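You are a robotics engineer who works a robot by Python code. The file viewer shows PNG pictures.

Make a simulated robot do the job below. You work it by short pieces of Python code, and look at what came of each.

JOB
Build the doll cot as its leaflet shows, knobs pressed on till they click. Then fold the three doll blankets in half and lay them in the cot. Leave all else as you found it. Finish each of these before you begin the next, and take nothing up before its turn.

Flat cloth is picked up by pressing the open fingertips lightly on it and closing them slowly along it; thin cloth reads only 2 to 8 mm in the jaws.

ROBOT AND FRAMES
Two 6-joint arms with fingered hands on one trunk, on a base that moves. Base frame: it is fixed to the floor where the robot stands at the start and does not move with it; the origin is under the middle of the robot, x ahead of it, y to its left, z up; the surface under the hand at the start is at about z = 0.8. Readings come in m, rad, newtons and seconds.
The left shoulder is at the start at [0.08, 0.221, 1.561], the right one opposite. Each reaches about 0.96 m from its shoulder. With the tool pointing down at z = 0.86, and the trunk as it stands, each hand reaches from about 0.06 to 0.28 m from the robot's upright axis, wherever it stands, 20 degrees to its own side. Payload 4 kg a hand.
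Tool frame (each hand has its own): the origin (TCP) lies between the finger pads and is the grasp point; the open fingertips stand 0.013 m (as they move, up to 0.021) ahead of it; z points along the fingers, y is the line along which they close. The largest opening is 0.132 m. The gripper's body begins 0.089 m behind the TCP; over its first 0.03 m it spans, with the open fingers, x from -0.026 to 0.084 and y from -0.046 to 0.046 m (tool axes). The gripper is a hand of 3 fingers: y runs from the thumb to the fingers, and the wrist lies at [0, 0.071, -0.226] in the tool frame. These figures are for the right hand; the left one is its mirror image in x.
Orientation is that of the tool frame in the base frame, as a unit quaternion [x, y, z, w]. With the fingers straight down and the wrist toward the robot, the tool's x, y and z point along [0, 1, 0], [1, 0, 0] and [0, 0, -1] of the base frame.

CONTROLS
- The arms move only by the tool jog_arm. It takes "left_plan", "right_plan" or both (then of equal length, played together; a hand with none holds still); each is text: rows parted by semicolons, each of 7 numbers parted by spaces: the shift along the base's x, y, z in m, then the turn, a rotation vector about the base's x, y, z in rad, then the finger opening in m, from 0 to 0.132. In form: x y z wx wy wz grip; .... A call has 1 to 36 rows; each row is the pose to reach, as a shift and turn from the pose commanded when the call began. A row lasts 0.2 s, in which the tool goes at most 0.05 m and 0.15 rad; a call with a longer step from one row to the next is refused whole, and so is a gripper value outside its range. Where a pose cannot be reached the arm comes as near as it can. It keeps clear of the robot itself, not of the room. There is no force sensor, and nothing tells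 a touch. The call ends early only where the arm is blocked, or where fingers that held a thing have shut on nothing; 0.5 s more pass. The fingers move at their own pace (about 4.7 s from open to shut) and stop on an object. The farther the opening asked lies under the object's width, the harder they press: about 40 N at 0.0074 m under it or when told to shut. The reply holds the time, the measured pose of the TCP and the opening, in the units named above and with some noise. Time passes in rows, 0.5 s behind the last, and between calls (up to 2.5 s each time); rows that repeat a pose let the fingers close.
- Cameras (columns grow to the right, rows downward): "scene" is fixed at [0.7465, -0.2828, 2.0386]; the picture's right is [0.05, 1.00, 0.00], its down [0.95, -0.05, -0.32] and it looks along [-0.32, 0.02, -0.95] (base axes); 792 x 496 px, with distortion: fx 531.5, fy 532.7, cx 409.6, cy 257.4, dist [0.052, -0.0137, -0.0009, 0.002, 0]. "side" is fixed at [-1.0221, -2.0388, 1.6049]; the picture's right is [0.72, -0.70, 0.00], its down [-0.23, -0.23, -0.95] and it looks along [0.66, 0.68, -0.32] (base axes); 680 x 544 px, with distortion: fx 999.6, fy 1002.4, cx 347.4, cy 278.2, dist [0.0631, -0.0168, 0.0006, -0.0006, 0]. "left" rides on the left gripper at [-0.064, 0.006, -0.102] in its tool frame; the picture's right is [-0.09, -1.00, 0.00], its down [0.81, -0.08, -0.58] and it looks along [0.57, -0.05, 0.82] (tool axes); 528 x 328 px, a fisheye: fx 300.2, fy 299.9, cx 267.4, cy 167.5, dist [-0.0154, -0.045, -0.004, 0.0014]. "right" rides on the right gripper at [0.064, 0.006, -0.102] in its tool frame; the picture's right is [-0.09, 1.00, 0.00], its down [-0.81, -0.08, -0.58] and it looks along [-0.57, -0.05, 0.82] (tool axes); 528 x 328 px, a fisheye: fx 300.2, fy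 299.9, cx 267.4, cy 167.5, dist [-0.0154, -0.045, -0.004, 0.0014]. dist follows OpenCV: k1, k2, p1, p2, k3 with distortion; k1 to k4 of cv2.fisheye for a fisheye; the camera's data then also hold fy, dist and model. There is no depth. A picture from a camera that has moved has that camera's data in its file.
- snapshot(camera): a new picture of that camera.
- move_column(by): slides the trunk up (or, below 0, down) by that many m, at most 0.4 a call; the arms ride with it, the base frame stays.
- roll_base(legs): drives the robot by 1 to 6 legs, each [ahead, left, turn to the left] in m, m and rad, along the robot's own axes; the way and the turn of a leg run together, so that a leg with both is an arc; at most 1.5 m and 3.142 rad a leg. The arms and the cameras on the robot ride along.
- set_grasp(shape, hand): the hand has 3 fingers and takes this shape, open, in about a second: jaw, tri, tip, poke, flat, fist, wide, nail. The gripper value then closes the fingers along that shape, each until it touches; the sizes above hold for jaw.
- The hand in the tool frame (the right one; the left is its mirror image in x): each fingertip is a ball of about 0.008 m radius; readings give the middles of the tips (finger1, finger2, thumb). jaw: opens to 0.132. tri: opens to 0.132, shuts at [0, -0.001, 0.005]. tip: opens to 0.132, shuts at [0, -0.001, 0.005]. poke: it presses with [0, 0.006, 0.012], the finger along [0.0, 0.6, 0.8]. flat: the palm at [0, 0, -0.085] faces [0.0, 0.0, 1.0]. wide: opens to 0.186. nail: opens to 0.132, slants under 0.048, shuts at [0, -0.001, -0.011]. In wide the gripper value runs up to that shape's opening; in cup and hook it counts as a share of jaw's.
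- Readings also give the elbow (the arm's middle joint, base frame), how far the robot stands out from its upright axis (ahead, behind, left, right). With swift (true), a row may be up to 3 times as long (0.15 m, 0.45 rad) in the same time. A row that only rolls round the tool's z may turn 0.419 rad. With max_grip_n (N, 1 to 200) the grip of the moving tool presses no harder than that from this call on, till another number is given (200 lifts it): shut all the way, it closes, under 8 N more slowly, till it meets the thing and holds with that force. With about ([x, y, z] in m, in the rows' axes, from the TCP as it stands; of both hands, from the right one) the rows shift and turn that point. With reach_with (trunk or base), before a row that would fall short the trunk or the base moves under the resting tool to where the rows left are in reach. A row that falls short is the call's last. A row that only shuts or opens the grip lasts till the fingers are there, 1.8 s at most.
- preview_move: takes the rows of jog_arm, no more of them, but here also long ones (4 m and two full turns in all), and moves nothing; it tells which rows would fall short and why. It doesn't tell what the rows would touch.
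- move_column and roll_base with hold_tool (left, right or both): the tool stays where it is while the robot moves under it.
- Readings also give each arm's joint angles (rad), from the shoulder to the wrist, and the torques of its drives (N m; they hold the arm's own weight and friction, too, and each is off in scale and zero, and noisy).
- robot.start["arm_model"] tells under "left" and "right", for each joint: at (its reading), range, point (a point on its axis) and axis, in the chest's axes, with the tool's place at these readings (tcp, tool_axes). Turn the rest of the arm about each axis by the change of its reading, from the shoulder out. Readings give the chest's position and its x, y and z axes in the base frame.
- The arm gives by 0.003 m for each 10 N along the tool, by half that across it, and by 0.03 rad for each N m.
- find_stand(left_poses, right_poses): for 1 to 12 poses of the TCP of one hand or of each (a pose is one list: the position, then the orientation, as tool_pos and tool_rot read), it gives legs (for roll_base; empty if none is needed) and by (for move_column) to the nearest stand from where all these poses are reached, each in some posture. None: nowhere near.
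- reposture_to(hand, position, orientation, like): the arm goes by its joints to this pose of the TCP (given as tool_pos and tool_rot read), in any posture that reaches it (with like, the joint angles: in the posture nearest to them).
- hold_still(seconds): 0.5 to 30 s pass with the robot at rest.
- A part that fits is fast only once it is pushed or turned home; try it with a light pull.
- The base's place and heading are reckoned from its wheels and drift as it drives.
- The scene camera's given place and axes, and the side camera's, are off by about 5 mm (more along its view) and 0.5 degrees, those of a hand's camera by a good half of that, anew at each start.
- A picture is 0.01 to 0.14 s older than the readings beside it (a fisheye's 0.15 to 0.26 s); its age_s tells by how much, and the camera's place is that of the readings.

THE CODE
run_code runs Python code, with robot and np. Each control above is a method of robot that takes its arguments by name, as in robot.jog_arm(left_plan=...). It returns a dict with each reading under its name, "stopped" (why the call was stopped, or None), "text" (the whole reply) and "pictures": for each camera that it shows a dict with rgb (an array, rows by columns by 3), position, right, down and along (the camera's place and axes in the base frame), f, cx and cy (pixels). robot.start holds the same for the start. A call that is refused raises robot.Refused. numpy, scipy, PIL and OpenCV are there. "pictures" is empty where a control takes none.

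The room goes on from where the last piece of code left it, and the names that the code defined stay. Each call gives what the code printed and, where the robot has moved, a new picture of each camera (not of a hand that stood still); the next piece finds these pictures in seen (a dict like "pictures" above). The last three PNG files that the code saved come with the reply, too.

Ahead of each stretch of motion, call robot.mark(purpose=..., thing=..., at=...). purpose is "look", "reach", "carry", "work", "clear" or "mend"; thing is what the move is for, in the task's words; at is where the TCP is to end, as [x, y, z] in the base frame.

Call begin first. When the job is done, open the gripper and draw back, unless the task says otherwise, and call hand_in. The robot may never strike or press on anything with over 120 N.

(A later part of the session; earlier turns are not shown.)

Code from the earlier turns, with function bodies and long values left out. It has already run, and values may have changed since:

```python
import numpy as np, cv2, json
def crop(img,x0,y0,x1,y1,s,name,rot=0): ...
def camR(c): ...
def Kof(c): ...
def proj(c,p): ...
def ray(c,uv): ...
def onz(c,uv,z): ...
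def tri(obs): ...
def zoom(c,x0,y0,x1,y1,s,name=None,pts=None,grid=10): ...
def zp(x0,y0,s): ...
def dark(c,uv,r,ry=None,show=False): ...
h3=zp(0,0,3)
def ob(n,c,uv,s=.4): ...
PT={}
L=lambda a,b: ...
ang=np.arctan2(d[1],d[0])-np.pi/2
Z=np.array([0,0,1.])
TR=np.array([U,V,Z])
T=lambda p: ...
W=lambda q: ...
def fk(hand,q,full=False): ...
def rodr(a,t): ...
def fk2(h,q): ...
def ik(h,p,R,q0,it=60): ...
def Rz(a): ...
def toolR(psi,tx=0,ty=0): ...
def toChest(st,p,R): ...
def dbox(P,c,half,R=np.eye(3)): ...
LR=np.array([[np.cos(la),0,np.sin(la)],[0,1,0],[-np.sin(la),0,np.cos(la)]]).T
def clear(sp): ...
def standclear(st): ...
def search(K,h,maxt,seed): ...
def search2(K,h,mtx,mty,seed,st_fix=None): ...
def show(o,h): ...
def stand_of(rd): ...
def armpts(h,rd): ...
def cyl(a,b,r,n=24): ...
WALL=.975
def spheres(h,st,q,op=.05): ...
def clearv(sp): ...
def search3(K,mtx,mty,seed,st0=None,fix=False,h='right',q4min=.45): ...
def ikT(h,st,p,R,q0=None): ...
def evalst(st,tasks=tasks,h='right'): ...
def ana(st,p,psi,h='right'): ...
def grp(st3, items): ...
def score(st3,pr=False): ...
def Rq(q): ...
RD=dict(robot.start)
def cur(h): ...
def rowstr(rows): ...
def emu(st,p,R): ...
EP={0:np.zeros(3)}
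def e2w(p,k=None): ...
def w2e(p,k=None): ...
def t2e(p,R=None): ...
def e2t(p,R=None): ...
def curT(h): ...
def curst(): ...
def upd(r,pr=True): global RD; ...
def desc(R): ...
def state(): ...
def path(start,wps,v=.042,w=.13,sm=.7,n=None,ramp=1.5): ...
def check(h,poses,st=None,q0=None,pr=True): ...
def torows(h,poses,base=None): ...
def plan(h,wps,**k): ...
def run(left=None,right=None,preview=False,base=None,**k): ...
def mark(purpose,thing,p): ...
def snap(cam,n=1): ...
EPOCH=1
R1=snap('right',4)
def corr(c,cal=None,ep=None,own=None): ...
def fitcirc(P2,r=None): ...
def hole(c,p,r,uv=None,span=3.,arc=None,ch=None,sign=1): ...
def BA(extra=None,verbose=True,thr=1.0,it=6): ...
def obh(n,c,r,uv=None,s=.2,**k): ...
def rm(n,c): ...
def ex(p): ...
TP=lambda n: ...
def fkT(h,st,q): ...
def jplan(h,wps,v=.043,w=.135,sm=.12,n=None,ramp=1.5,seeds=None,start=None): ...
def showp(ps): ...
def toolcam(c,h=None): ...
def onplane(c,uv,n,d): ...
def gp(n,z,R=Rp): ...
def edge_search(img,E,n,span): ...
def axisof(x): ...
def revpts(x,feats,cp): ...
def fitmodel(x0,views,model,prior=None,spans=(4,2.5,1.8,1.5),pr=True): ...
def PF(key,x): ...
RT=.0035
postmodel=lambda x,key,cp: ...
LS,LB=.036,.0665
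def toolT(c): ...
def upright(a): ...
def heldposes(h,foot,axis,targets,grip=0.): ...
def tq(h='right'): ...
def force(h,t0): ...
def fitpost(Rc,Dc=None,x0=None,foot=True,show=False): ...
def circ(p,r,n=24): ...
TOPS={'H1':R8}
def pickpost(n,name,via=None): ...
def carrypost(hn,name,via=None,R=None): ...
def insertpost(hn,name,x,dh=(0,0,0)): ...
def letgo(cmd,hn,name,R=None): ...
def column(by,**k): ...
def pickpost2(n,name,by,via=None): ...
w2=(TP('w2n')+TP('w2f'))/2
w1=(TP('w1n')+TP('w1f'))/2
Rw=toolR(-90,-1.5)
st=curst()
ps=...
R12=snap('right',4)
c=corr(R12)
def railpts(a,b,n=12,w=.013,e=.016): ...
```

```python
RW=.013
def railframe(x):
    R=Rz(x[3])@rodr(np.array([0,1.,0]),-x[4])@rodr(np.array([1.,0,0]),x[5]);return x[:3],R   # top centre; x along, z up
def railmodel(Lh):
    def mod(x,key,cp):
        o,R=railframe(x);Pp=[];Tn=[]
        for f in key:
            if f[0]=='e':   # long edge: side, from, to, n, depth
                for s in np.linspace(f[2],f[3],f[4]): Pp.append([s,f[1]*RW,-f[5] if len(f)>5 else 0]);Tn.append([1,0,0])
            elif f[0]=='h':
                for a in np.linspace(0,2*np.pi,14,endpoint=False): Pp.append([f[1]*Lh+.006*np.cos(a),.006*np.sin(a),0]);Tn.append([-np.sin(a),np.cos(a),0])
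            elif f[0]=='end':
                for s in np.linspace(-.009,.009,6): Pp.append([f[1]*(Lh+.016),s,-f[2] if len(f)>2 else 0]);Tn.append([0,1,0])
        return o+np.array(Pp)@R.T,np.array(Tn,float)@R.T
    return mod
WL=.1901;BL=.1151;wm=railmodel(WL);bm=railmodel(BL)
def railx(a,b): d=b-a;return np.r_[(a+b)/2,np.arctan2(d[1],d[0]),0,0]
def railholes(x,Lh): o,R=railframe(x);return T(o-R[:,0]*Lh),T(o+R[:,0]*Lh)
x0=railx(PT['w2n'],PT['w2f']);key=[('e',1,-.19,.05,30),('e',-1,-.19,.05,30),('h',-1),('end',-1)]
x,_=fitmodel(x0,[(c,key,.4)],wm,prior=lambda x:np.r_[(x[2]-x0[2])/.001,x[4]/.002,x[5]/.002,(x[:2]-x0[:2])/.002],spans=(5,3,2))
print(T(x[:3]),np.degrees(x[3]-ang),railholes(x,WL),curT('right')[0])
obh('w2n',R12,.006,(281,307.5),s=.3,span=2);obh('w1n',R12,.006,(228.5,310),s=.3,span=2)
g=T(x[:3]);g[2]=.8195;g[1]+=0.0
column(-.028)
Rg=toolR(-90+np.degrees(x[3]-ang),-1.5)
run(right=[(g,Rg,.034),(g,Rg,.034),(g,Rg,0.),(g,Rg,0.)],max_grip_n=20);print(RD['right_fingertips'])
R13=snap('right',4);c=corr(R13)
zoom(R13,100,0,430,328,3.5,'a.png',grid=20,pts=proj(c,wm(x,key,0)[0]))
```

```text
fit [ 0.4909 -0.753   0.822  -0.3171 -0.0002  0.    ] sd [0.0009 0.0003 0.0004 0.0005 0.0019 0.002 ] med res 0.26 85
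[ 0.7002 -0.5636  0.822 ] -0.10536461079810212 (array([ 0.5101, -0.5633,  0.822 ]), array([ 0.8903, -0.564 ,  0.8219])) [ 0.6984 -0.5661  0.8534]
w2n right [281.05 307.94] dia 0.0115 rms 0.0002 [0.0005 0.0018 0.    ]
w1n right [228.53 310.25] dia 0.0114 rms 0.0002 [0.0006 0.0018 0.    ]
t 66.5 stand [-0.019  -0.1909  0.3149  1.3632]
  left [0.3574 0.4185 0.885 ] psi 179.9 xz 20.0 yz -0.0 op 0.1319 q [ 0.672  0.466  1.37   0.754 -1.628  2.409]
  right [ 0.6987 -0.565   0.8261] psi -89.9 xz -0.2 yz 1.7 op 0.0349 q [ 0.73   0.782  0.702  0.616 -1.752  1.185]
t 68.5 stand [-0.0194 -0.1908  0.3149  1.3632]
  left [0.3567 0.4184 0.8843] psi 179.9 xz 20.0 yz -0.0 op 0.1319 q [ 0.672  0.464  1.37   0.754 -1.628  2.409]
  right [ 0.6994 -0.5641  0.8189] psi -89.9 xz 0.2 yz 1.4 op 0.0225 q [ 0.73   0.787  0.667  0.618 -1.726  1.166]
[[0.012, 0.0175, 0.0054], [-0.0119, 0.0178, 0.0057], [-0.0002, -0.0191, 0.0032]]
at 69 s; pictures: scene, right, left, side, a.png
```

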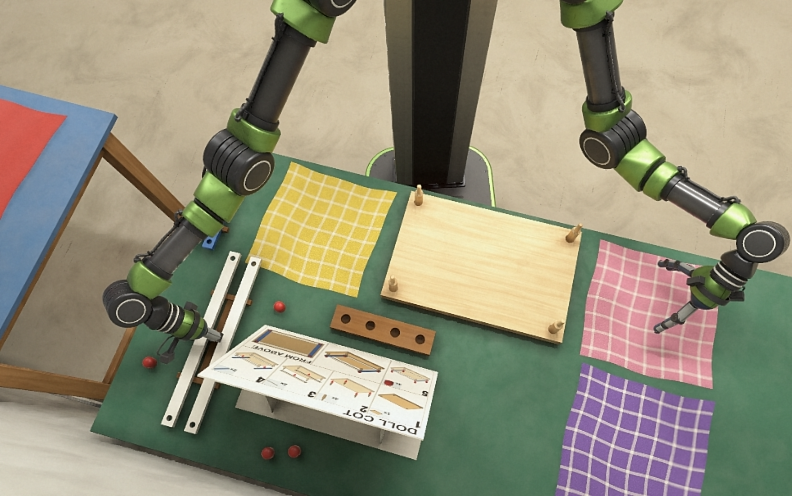

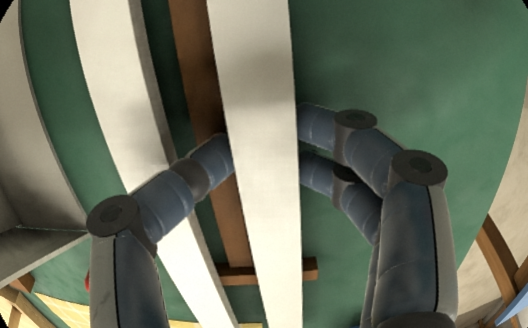

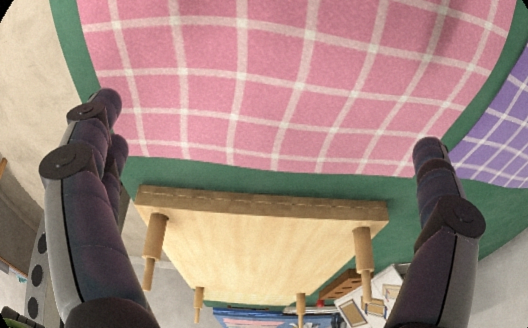

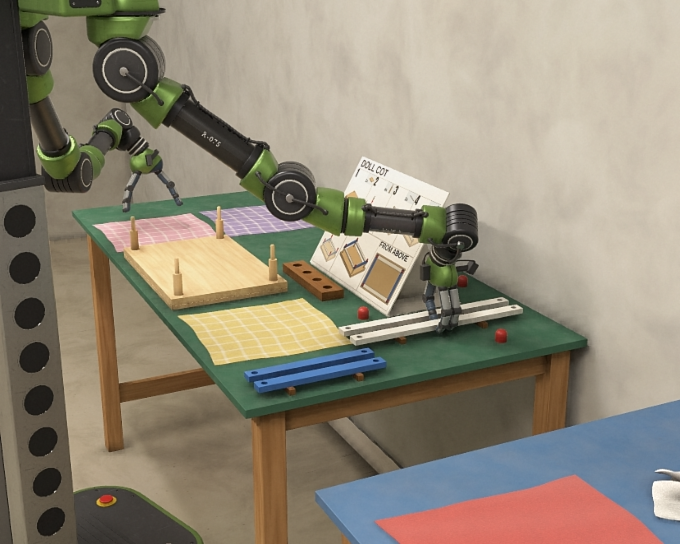

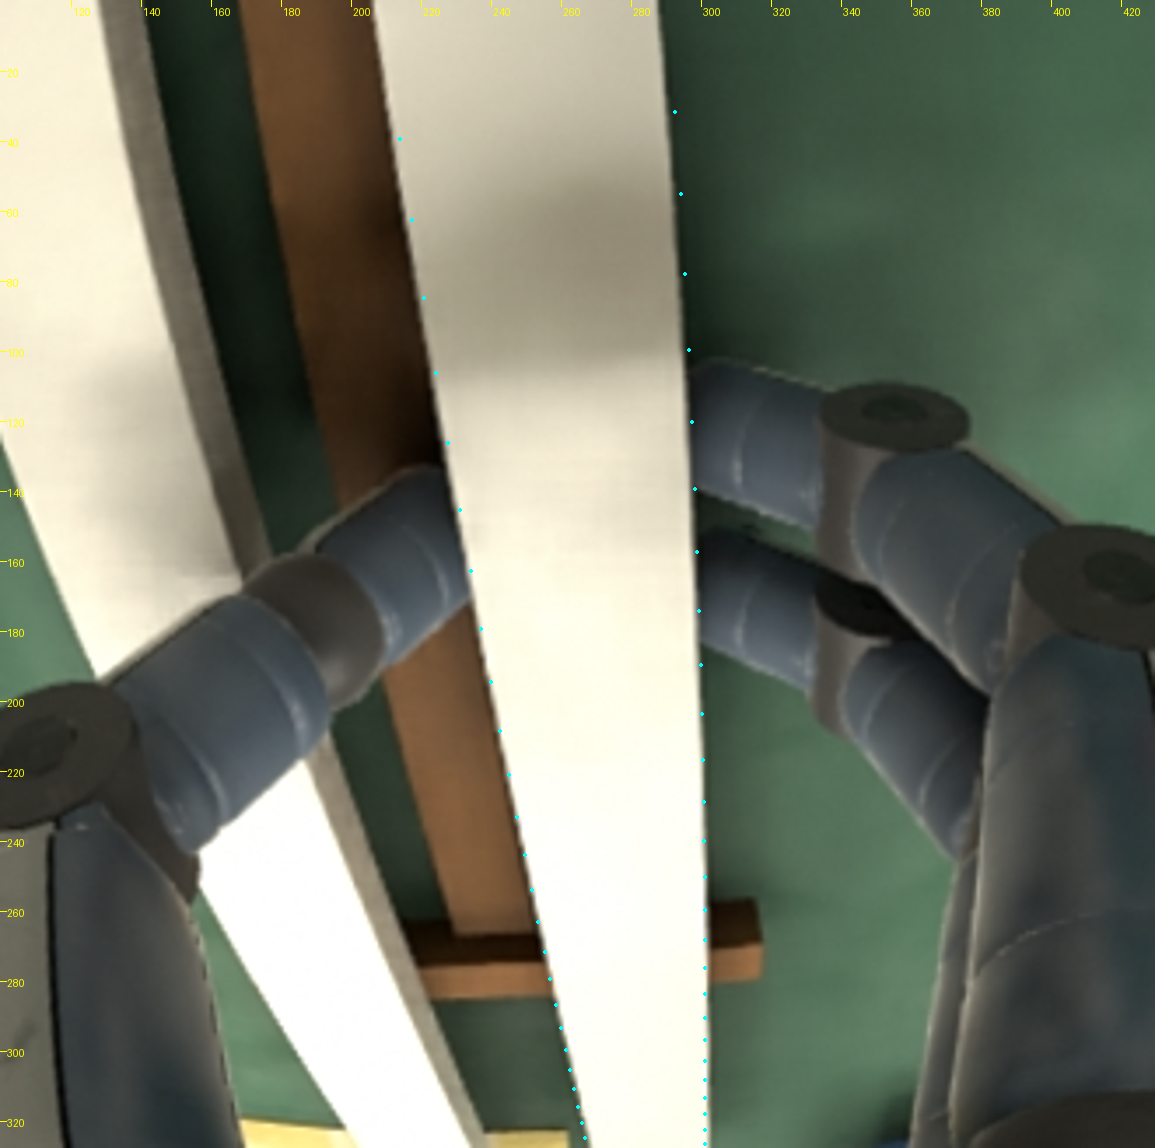

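```python
FARc=(TP('H2')+TP('H4'))/2;NEARc=(TP('H1')+TP('H3'))/2
mark('carry','first white rail',[FARc[0],FARc[1],.886])
column(.175)
R14=snap('right',4);D14=snap('side',4);S14=snap('scene',4)
def railcheck(ps,Lh=.206):
    m=[9,9]
    for p,R,g in ps:
        Pp=np.array([p+R@np.array([s,0,.005]) for s in np.linspace(-Lh,Lh,21)]);sp=np.c_[Pp,np.full(21,.015)]
        P=sp[:,:3];leaf=dbox(P,np.array([.716,-.23,.932]),np.array([.152,.211,.003]),LR)-.015
        pins=min(np.hypot(np.maximum(np.hypot(*(P[:,:2]-TP(n)[:2]).T)-.02,0),np.maximum(P[:,2]-.006-.911,0)).min() for n in('H1','H2','H3','H4'))
        m=[min(m[0],leaf.min(),(WALL-P[:,0]).min()),min(m[1],pins)]
    print('rail clearance leaflet/wall %.3f pins %.3f'%tuple(m))
wps=[(np.array([.54,-.52,.975]),toolR(-92,-9),0.),(np.array([.47,-.27,.96]),toolR(-62,-6),0.),(np.array([.475,-.04,.95]),toolR(-12,-5),0.),(np.array([FARc[0],FARc[1],.932]),toolR(0,-1.5),0.)]
ps=plan('right',wps,sm=1,v=.04,w=.11,ramp=2);check('right',ps);railcheck(ps);run(right=ps,preview=True)
def fitrail(views,x0,mod,pri=(.004,.004,.004,.05,.05,.1),spans=(5,3,2,1.5)):
    x,_=fitmodel(x0,views,mod,prior=lambda x:(x-x0)/pri,spans=spans);return x
def railfromhand(h='right'):
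    p,R=cur(h);pw=e2w(p);Rw_=Rz(EP[EPOCH][2])@R;o=pw+Rw_@RINH[0];M=Rw_@RINH[1]
    return np.r_[o,np.arctan2(M[1,0],M[0,0]),np.arcsin(M[2,0]),np.arcsin(M[2,1])]
def setinh(x,h='right'):
    global RINH
    p,R=cur(h);pw=e2w(p);Rw_=Rz(EP[EPOCH][2])@R;o,M=railframe(x);RINH=(Rw_.T@(o-pw),Rw_.T@M);print('in hand',RINH[0],'axis',RINH[1][:,0],'up',RINH[1][:,2])
RINH=(np.array([.0008,0,-.003]),toolR(-90,-1.5).T@np.eye(3))
x0=railfromhand();hk=[('e',1,-.15,.05,30),('e',-1,-.15,.05,30)]
x=fitrail([(corr(R14),hk,.4)],x0,wm,pri=(.001,.003,.003,.05,.05,.01));setinh(x)
zoom(D14,320,200,540,300,6,'a.png',pts=proj(corr(D14),wm(x,[('e',-1,-.2,.2,12),('e',-1,-.2,.2,12,.012),('h',1),('h',-1)],0)[0]))
zoom(S14,110,220,280,460,5,'b.png',pts=proj(corr(S14),wm(x,[('e',-1,-.2,.2,12),('e',1,-.2,.2,12),('h',1),('h',-1)],0)[0]))
```

```text
t 71.1 stand [-0.0191 -0.1911  0.315   1.5384]
  left [0.3564 0.418  1.0578] psi 180.0 xz 20.2 yz -0.0 op 0.1319 q [ 0.674  0.463  1.368  0.754 -1.625  2.405]
  right [ 0.6994 -0.5644  0.9926] psi -89.9 xz 0.2 yz 1.4 op 0.0225 q [ 0.73   0.789  0.66   0.618 -1.723  1.162]
right rows 23 joint margin 0.03 (j5) clearance 0.098 ikerr 0.0000 maxdq 0.24 end [-0.44  0.62  0.78  0.47 -1.89  0.79]
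rail clearance leaflet/wall -0.011 pins 0.010
every row is in reach
fit [ 0.4907 -0.7531  0.9951 -0.3106 -0.0054  0.0024] sd [0.001  0.0003 0.0003 0.0006 0.0042 0.01  ] med res 0.28 62
in hand [ 0.0006 -0.0005 -0.0025] axis [ 1.     -0.0036  0.0091] up [ 0.0092  0.0261 -0.9996]
at 71 s; pictures: scene, right, left, side, a.png, b.png
```

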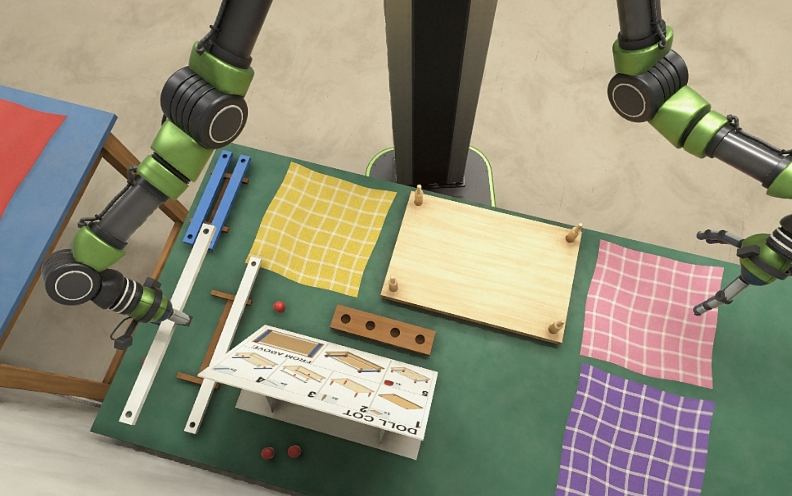

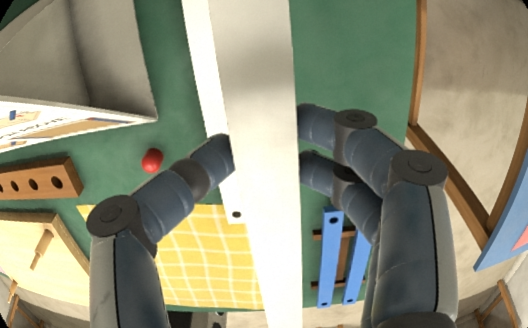

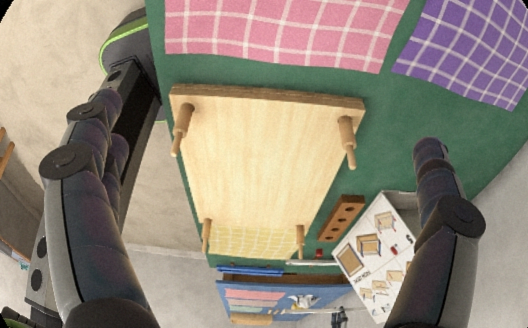

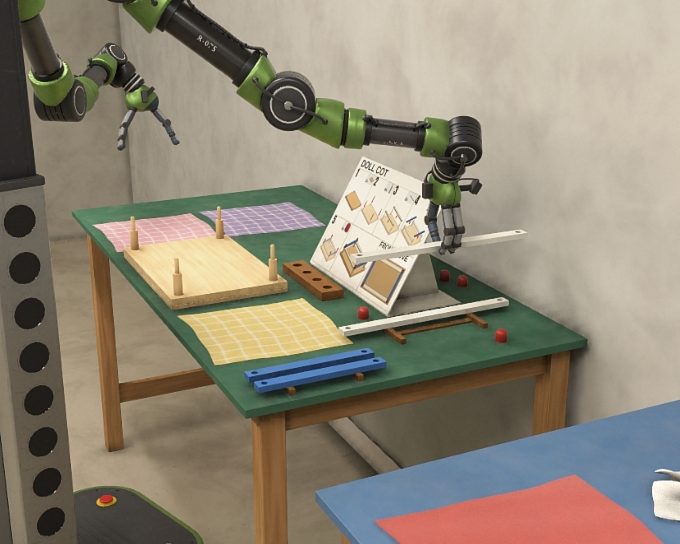

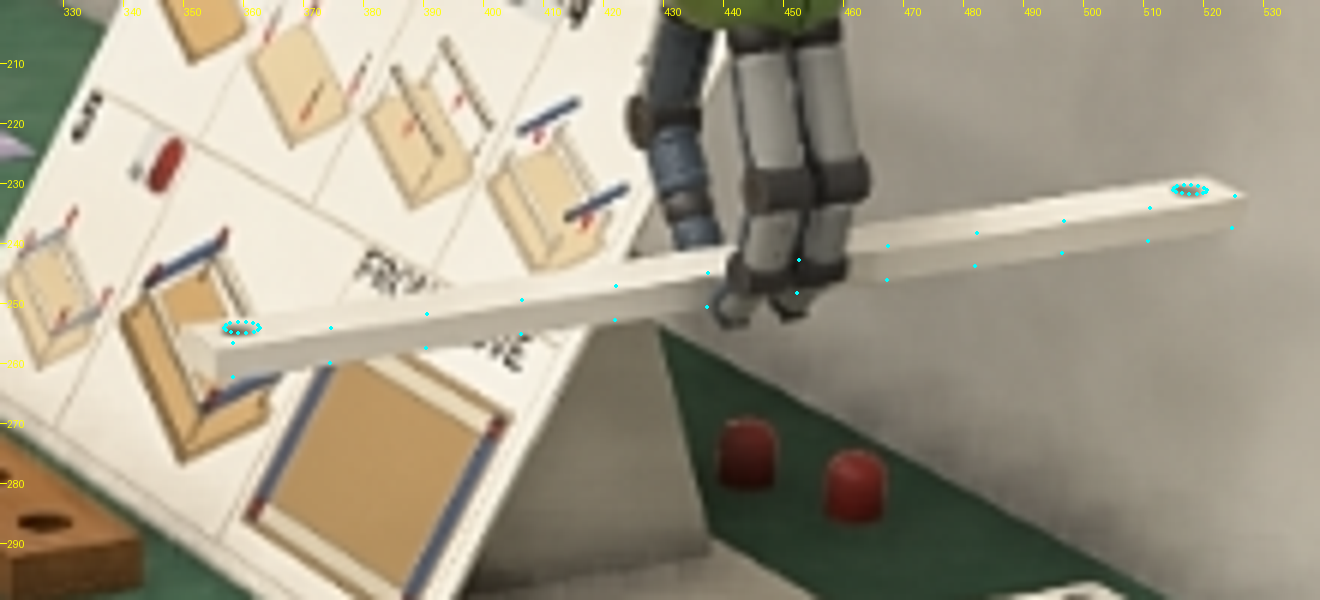

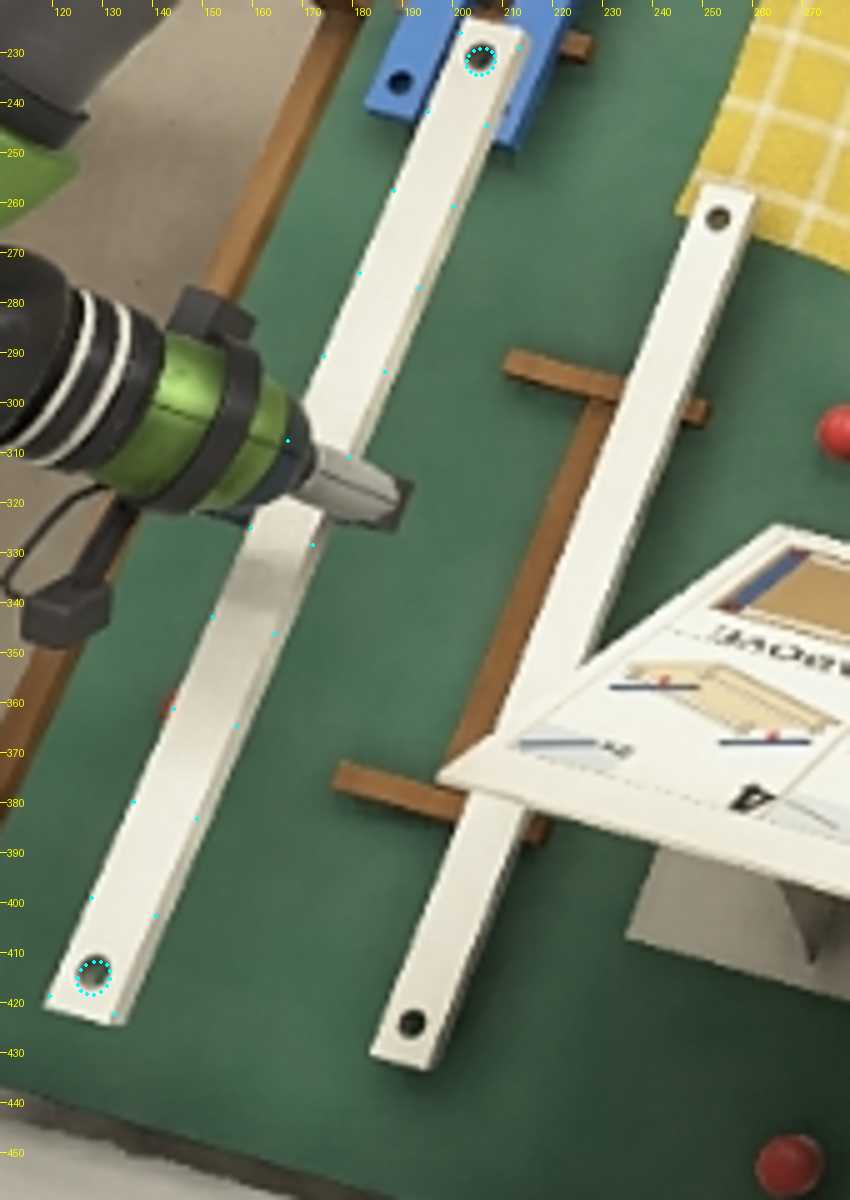

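```python
wps=[(np.array([.50,-.545,.98]),toolR(-97,-9),0.),(np.array([.45,-.27,.96]),toolR(-65,-6),0.),(np.array([.47,-.04,.953]),toolR(-12,-6),0.),(np.array([FARc[0],FARc[1],.932]),toolR(0,-1.5),0.)]
ps=plan('right',wps,sm=1,v=.04,w=.11,ramp=2);check('right',ps);railcheck(ps);run(right=ps,preview=True)
```

```text
right rows 25 joint margin 0.03 (j5) clearance 0.100 ikerr 0.0000 maxdq 0.24 end [-0.44  0.62  0.78  0.47 -1.89  0.79]
rail clearance leaflet/wall 0.026 pins 0.010
every row is in reach
at 71 s; pictures: scene, side
```

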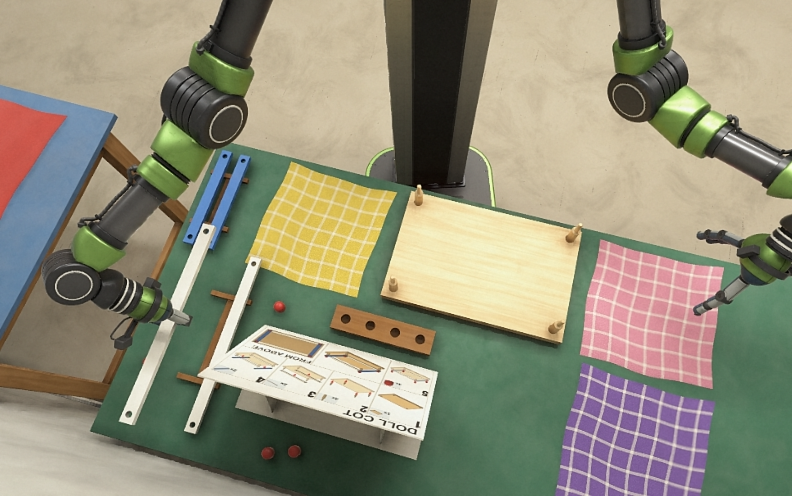

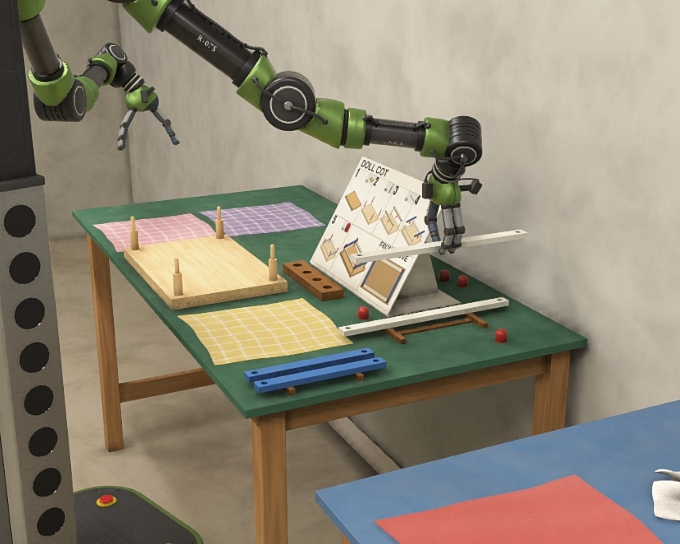

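```python
run(right=ps)
R15=snap('right',4);D15=snap('side',6);S15=snap('scene',6);L15=snap('left',4)
x0=railfromhand();x=fitrail([(corr(R15),hk,.4)],x0,wm,pri=(.002,.001,.002,.05,.05,.01));setinh(x);print(railholes(x,WL))
PINZ=.0865
def pinpts(n): return circ(PT[n]+[0,0,PINZ],.0035,8)
allk=[('e',-1,-.2,.2,12),('e',1,-.2,.2,12),('h',1),('h',-1),('end',1),('end',-1)]
def overl(x,mod,ns): return np.concatenate([mod(x,allk,0)[0]]+[pinpts(n) for n in ns])
zoom(D15,195,185,300,275,12,'a.png',pts=proj(corr(D15),overl(x,wm,['H2','H4'])))
zoom(S15,370,255,590,350,7,'b.png',pts=proj(corr(S15),overl(x,wm,['H2','H4'])))
zoom(L15,280,110,380,270,8,'c.png',pts=proj(corr(L15),overl(x,wm,['H2','H4'])))
```

```text
t 77.4 stand [-0.0196 -0.1882  0.315   1.5383]
  left [0.3565 0.4201 1.0585] psi 180.0 xz 20.2 yz -0.0 op 0.1319 q [ 0.672  0.464  1.37   0.754 -1.628  2.407]
  right [0.4792 0.021  0.9338] psi -0.4 xz -0.1 yz 1.3 op 0.0223 q [-0.44   0.606  0.815  0.471 -1.906  0.806]
fit [ 0.462  -0.1279  0.936   1.2533 -0.018   0.0029] sd [0.0003 0.001  0.0002 0.0005 0.0039 0.01  ] med res 0.25 65
in hand [ 0.0007 -0.0003 -0.0022] axis [ 0.9999 -0.0052  0.016 ] up [ 0.0161  0.026  -0.9995]
(array([ 0.4785, -0.1684,  0.9394]), array([0.4793, 0.2118, 0.9326]))
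at 77 s; pictures: scene, right, side, a.png, b.png, c.png
```

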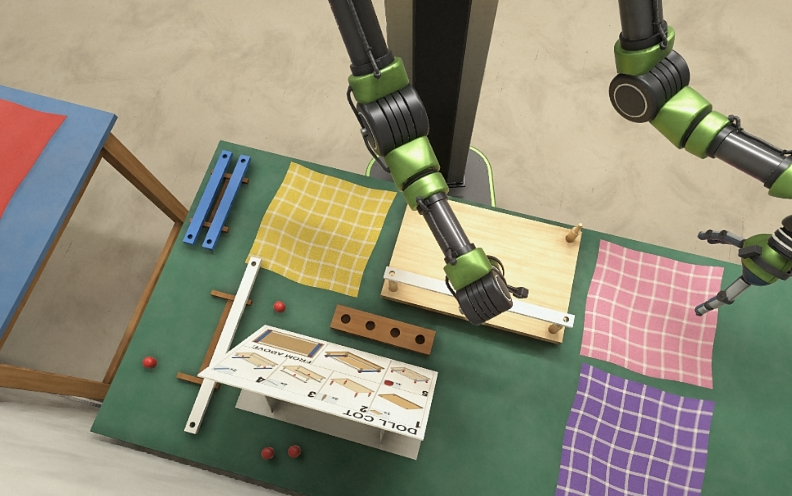

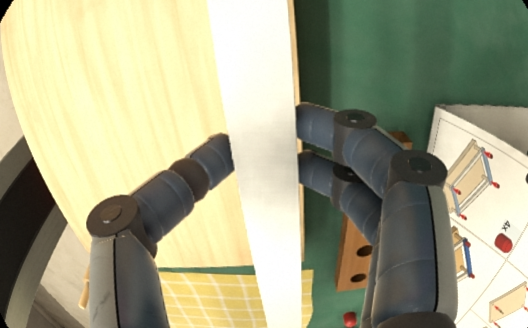

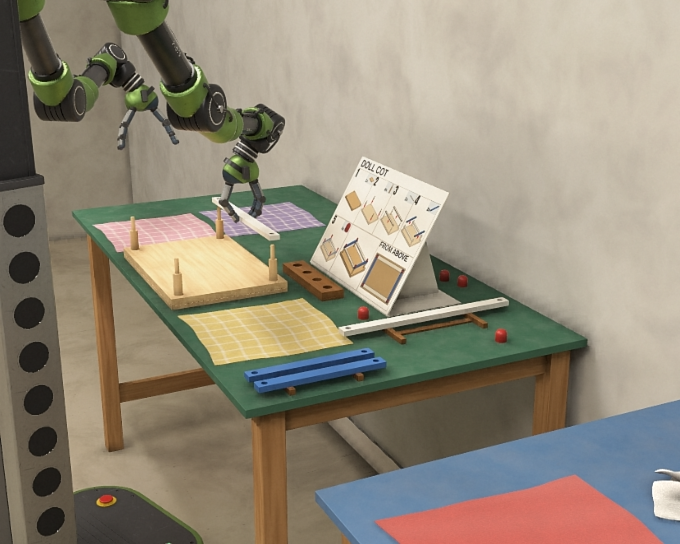

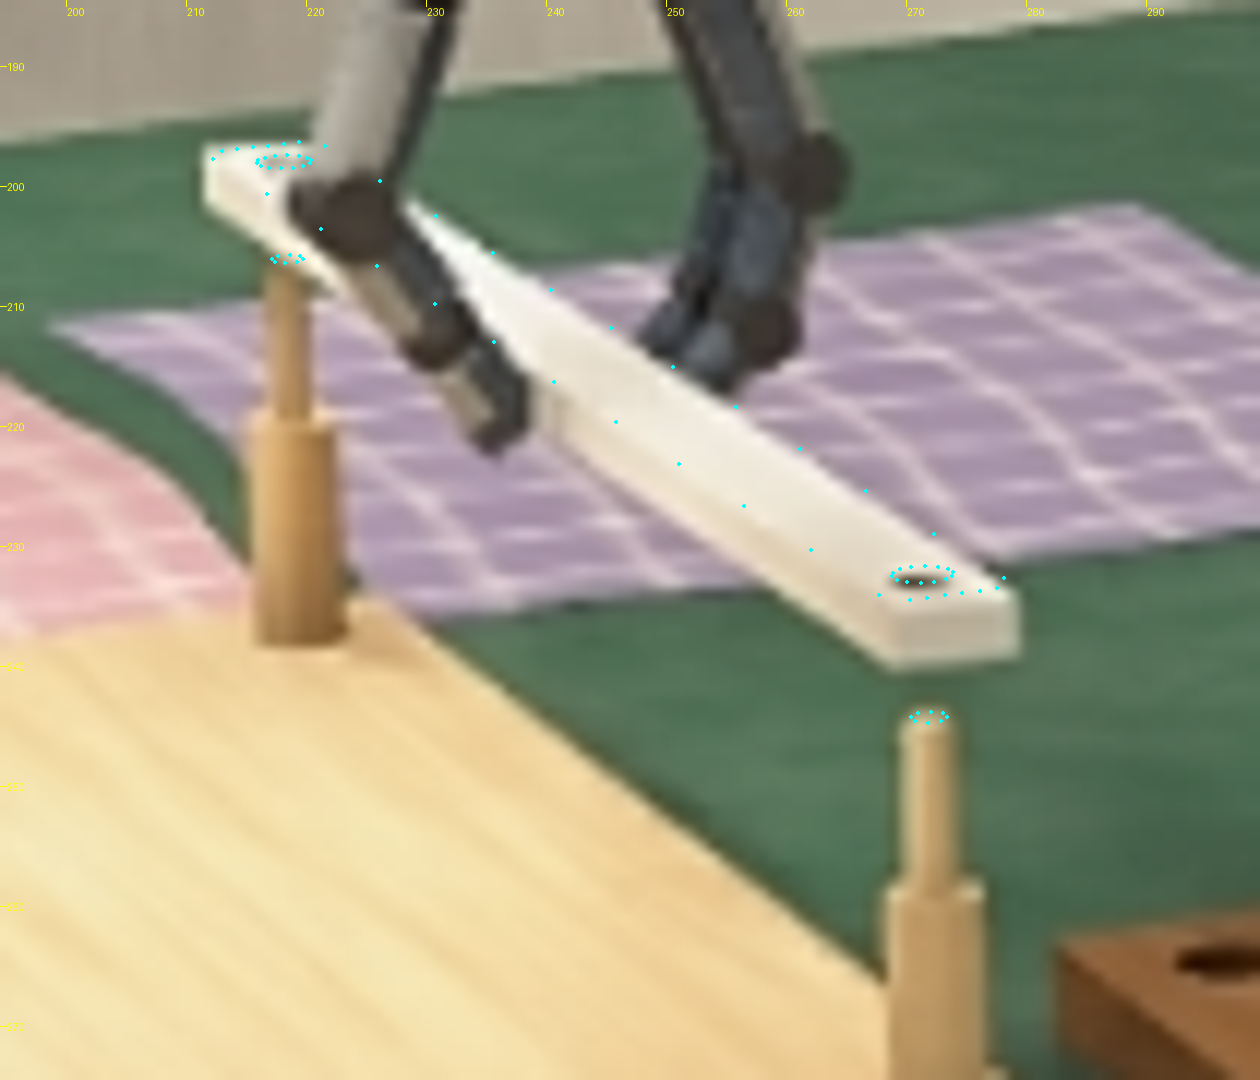

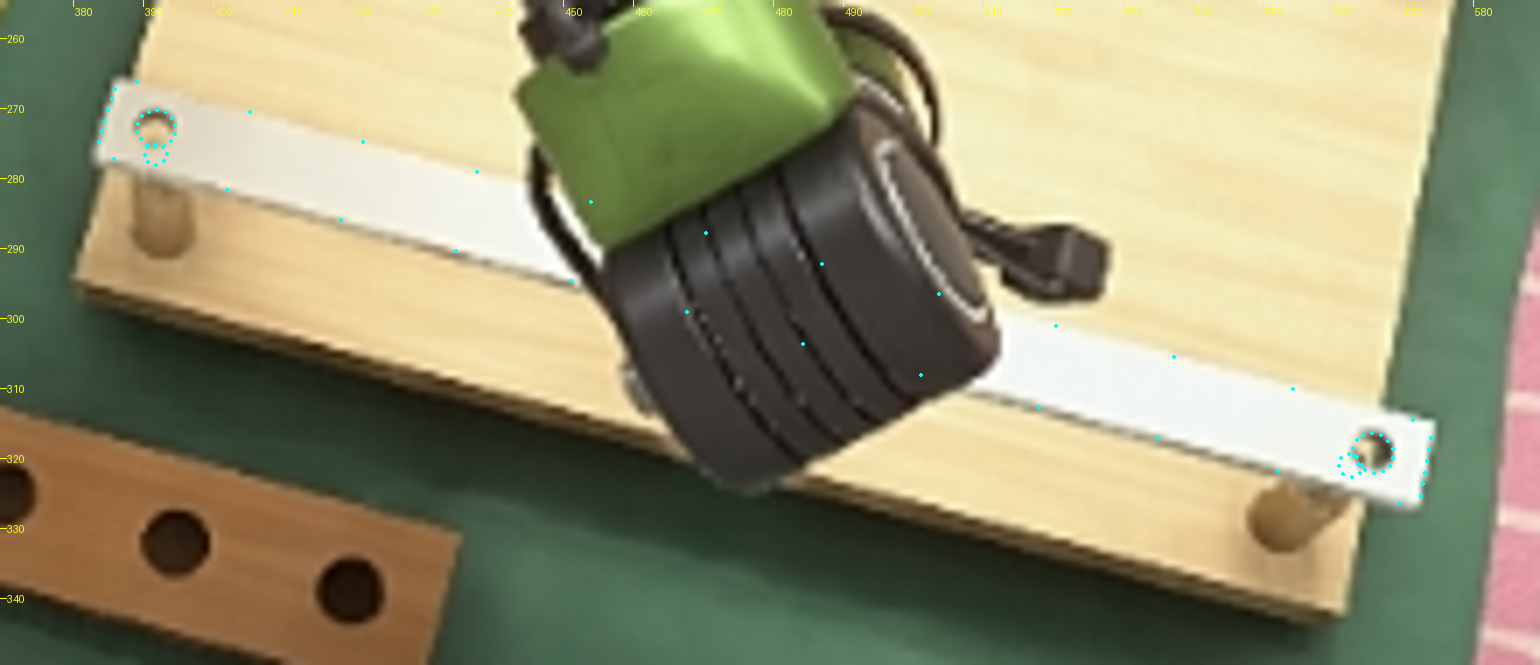

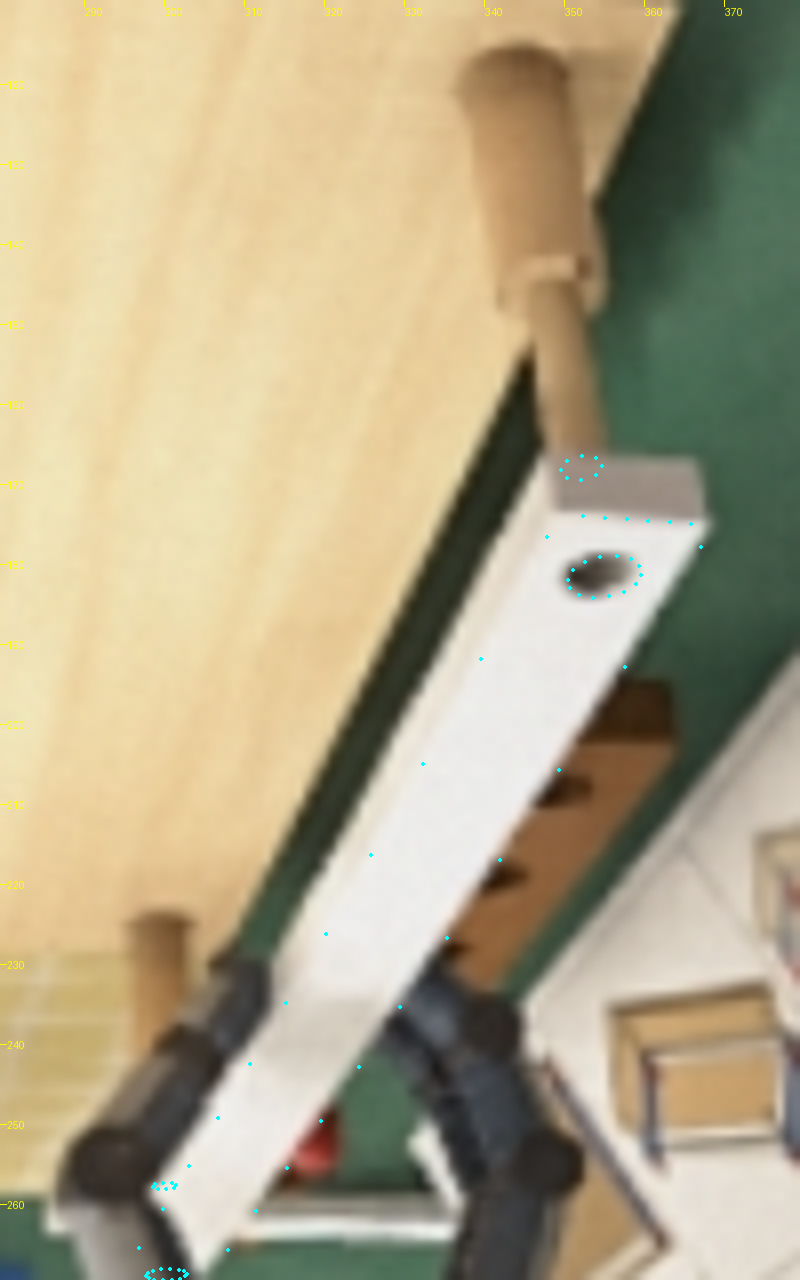

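```python
def fitpin(n,views):
    z=PT[n][2]+.0505
    def mod(x,key,cp):
        F=[('side',.005,.004,key[1],1,8),('side',.005,.004,key[1],-1,8),('side',.0099,-.04,-.004,1,8),('side',.0099,-.04,-.004,-1,8)]
        if key[0]=='top': F=[('side',.005,.006,.03,1,10),('side',.005,.006,.03,-1,10),('c',.01,0,-120,120,24),('c',RT,LS,0,345,14)]
        return revpts(np.r_[x[:2],z,x[2:4]],F,cp)
    x0=np.r_[PT[n][:2],0,0]
    x,_=fitmodel(x0,views,mod,prior=lambda x:(x-x0)/[.0006,.0006,.003,.003],spans=(2,1.5),pr=False)
    return T(np.r_[x[:2]+x[2:4]*LS,z+LS])
PIN={}
for n in('H1','H2','H3','H4'):
    a=fitpin(n,[(corr(TOPS[n]),('top',),.4)]);b=fitpin(n,[(corr(D15),('s',.026),.3),(corr(L15),('s',.026),.4)]);PIN[n]=(a+b)/2;print(n,a-TP(n),b-TP(n))
sk=[('e',1,-.19,-.07,8),('e',1,.08,.19,8),('h',1),('h',-1),('end',1),('end',-1)]
dk=[('h',-1),('end',-1,.012),('e',1,-.19,-.04,8,.012),('e',-1,-.19,-.04,8)]
lk=[('h',1),('end',1),('e',-1,.04,.19,10),('e',1,.04,.19,10,.012)]
xa=fitrail([(corr(R15),hk,.8),(corr(S15),sk,.3),(corr(D15),dk,.3),(corr(L15),lk,.4)],x,wm,spans=(2,1.5));print(railholes(xa,WL),PIN['H2'],PIN['H4'])
xb=fitrail([(corr(S15),sk,.3),(corr(D15),dk,.3),(corr(L15),lk,.4)],x,wm,spans=(2,1.5));print(railholes(xb,WL))
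```

```text
Traceback (most recent call last):
  File "code47", line 13, in <module>
    a=fitpin(n,[(corr(TOPS[n]),('top',),.4)]);b=fitpin(n,[(corr(D15),('s',.026),.3),(corr(L15),('s',.026),.4)]);PIN[n]=(a+b)/2;print(n,a-TP(n),b-TP(n))
  File "code47", line 9, in fitpin
    x,_=fitmodel(x0,views,mod,prior=lambda x:(x-x0)/[.0006,.0006,.003,.003],spans=(2,1.5),pr=False)
        ~~~~~~~~^^^^^^^^^^^^^^^^^^^^^^^^^^^^^^^^^^^^^^^^^^^^^^^^^^^^^^^^^^^^^^^^^^^^^^^^^^^^^^^^^^^
  File "code28", line 27, in fitmodel
    Pp,Tn=model(x,key,c['position']);E=proj(c,Pp);t=proj(c,Pp+Tn*1e-4)-E;n=np.c_[t[:,1],-t[:,0]];n/=np.linalg.norm(n,axis=1)[:,None]
          ~~~~~^^^^^^^^^^^^^^^^^^^^^
  File "code47", line 5, in mod
    F=[('side',.005,.004,key[1],1,8),('side',.005,.004,key[1],-1,8),('side',.0099,-.04,-.004,1,8),('side',.0099,-.04,-.004,-1,8)]
                         ~~~^^^
IndexError: tuple index out of range
at 77 s; pictures: none, as the robot has not moved
```

```python
for n in('H1','H2','H3','H4'):
    a=fitpin(n,[(corr(TOPS[n]),('top',0),.4)]);b=fitpin(n,[(corr(D15),('s',.026),.3),(corr(L15),('s',.026),.4)]);PIN[n]=(a+b)/2;print(n,a-TP(n),b-TP(n))
sk=[('e',1,-.19,-.07,8),('e',1,.08,.19,8),('h',1),('h',-1),('end',1),('end',-1)]
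dk=[('h',-1),('end',-1,.012),('e',1,-.19,-.04,8,.012),('e',-1,-.19,-.04,8)]
lk=[('h',1),('end',1),('e',-1,.04,.19,10),('e',1,.04,.19,10,.012)]
xa=fitrail([(corr(R15),hk,.8),(corr(S15),sk,.3),(corr(D15),dk,.3),(corr(L15),lk,.4)],x,wm,spans=(2,1.5));print(railholes(xa,WL),PIN['H2'],PIN['H4'])
xb=fitrail([(corr(S15),sk,.3),(corr(D15),dk,.3),(corr(L15),lk,.4)],x,wm,spans=(2,1.5));print(railholes(xb,WL))
```

```text
H1 [-0.0011 -0.0002  0.0865] [-0.0009 -0.0004  0.0865]
H2 [-0.0007 -0.0005  0.0865] [0.0005 0.003  0.0865]
H3 [-0.0008 -0.0011  0.0865] [-0.0005  0.001   0.0865]
H4 [ 0.0002 -0.      0.0865] [-0.0006  0.0001  0.0865]
fit [ 0.4618 -0.1282  0.9351  1.255  -0.0167  0.0216] sd [0.0001 0.0002 0.0001 0.0006 0.0008 0.0186] med res 0.36 198
(array([ 0.4787, -0.1687,  0.9383]), array([0.4789, 0.2114, 0.9319])) [ 0.4785 -0.1685  0.9109] [0.4785 0.2106 0.9108]
fit [ 0.4616 -0.1281  0.9351  1.2554 -0.0164  0.0081] sd [0.0001 0.0002 0.0001 0.0008 0.0008 0.0199] med res 0.38 138
(array([ 0.4786, -0.1687,  0.9382]), array([0.4786, 0.2115, 0.932 ]))
at 77 s; pictures: none, as the robot has not moved
```

```python
def railposes(x,A,B,zs,h='right',keeproll=True):
    "tool poses that lay the rail's top level, with its holes over A (-x end) and B"
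    o,M=railframe(x);o=T(o);M=TR@M;p,R=curT(h);d=(B-A);yaw=np.arctan2(d[1],d[0]);Mt=Rz(yaw);Q=Mt@M.T;c=(A+B)/2
    return [(np.array([c[0],c[1],z])+Q@(p-o),Q@R,0.) for z in zs]
xa[5]=.005
A=np.array([.4783,-.1698,0]);B=np.array([.4786,.2106,0])
ps=railposes(xa,A,B,[.931,.927,.924,.921,.918,.915]);showp(ps[-1:]);t0=tq()
run(right=ps);print('dev',curT('right')[0]-ps[-1][0],force('right',t0))
R16=snap('right',4);D16=snap('side',4);S16=snap('scene',4);L16=snap('left',4)
setinh_prev=RINH;x0=railfromhand();x=fitrail([(corr(R16),hk,.4)],x0,wm,pri=(.002,.001,.002,.05,.05,.01));setinh(x);print(railholes(x,WL))
zoom(D16,195,185,300,275,10,'a.png');zoom(L16,280,110,380,220,8,'b.png');zoom(S16,370,255,590,350,6,'c.png')
```

```text
[0.4789 0.0201 0.9137] psi -0.4 xz 0.8 yz 1.6 0.0
t 79.3 stand [-0.0195 -0.1882  0.315   1.5383]
  left [0.3566 0.4201 1.0583] psi 180.0 xz 20.2 yz -0.0 op 0.1319 q [ 0.672  0.464  1.37   0.754 -1.628  2.407]
  right [0.4791 0.0195 0.9134] psi -0.4 xz 0.8 yz 1.8 op 0.0223 q [-0.436  0.609  0.749  0.464 -1.836  0.764]
dev [ 0.0002 -0.0006 -0.0003] [ 0.5858 -0.4725  0.4686]
fit [ 0.4614 -0.1293  0.9158  1.2528 -0.0038 -0.0061] sd [0.0003 0.001  0.0002 0.0005 0.0039 0.01  ] med res 0.21 65
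in hand [ 0.0007 -0.0003 -0.0024] axis [ 0.9998 -0.0035  0.0175] up [ 0.0176  0.0261 -0.9995]
(array([ 0.4782, -0.17  ,  0.9165]), array([0.4793, 0.2102, 0.915 ]))
at 79 s; pictures: scene, right, side, a.png, b.png, c.png
```

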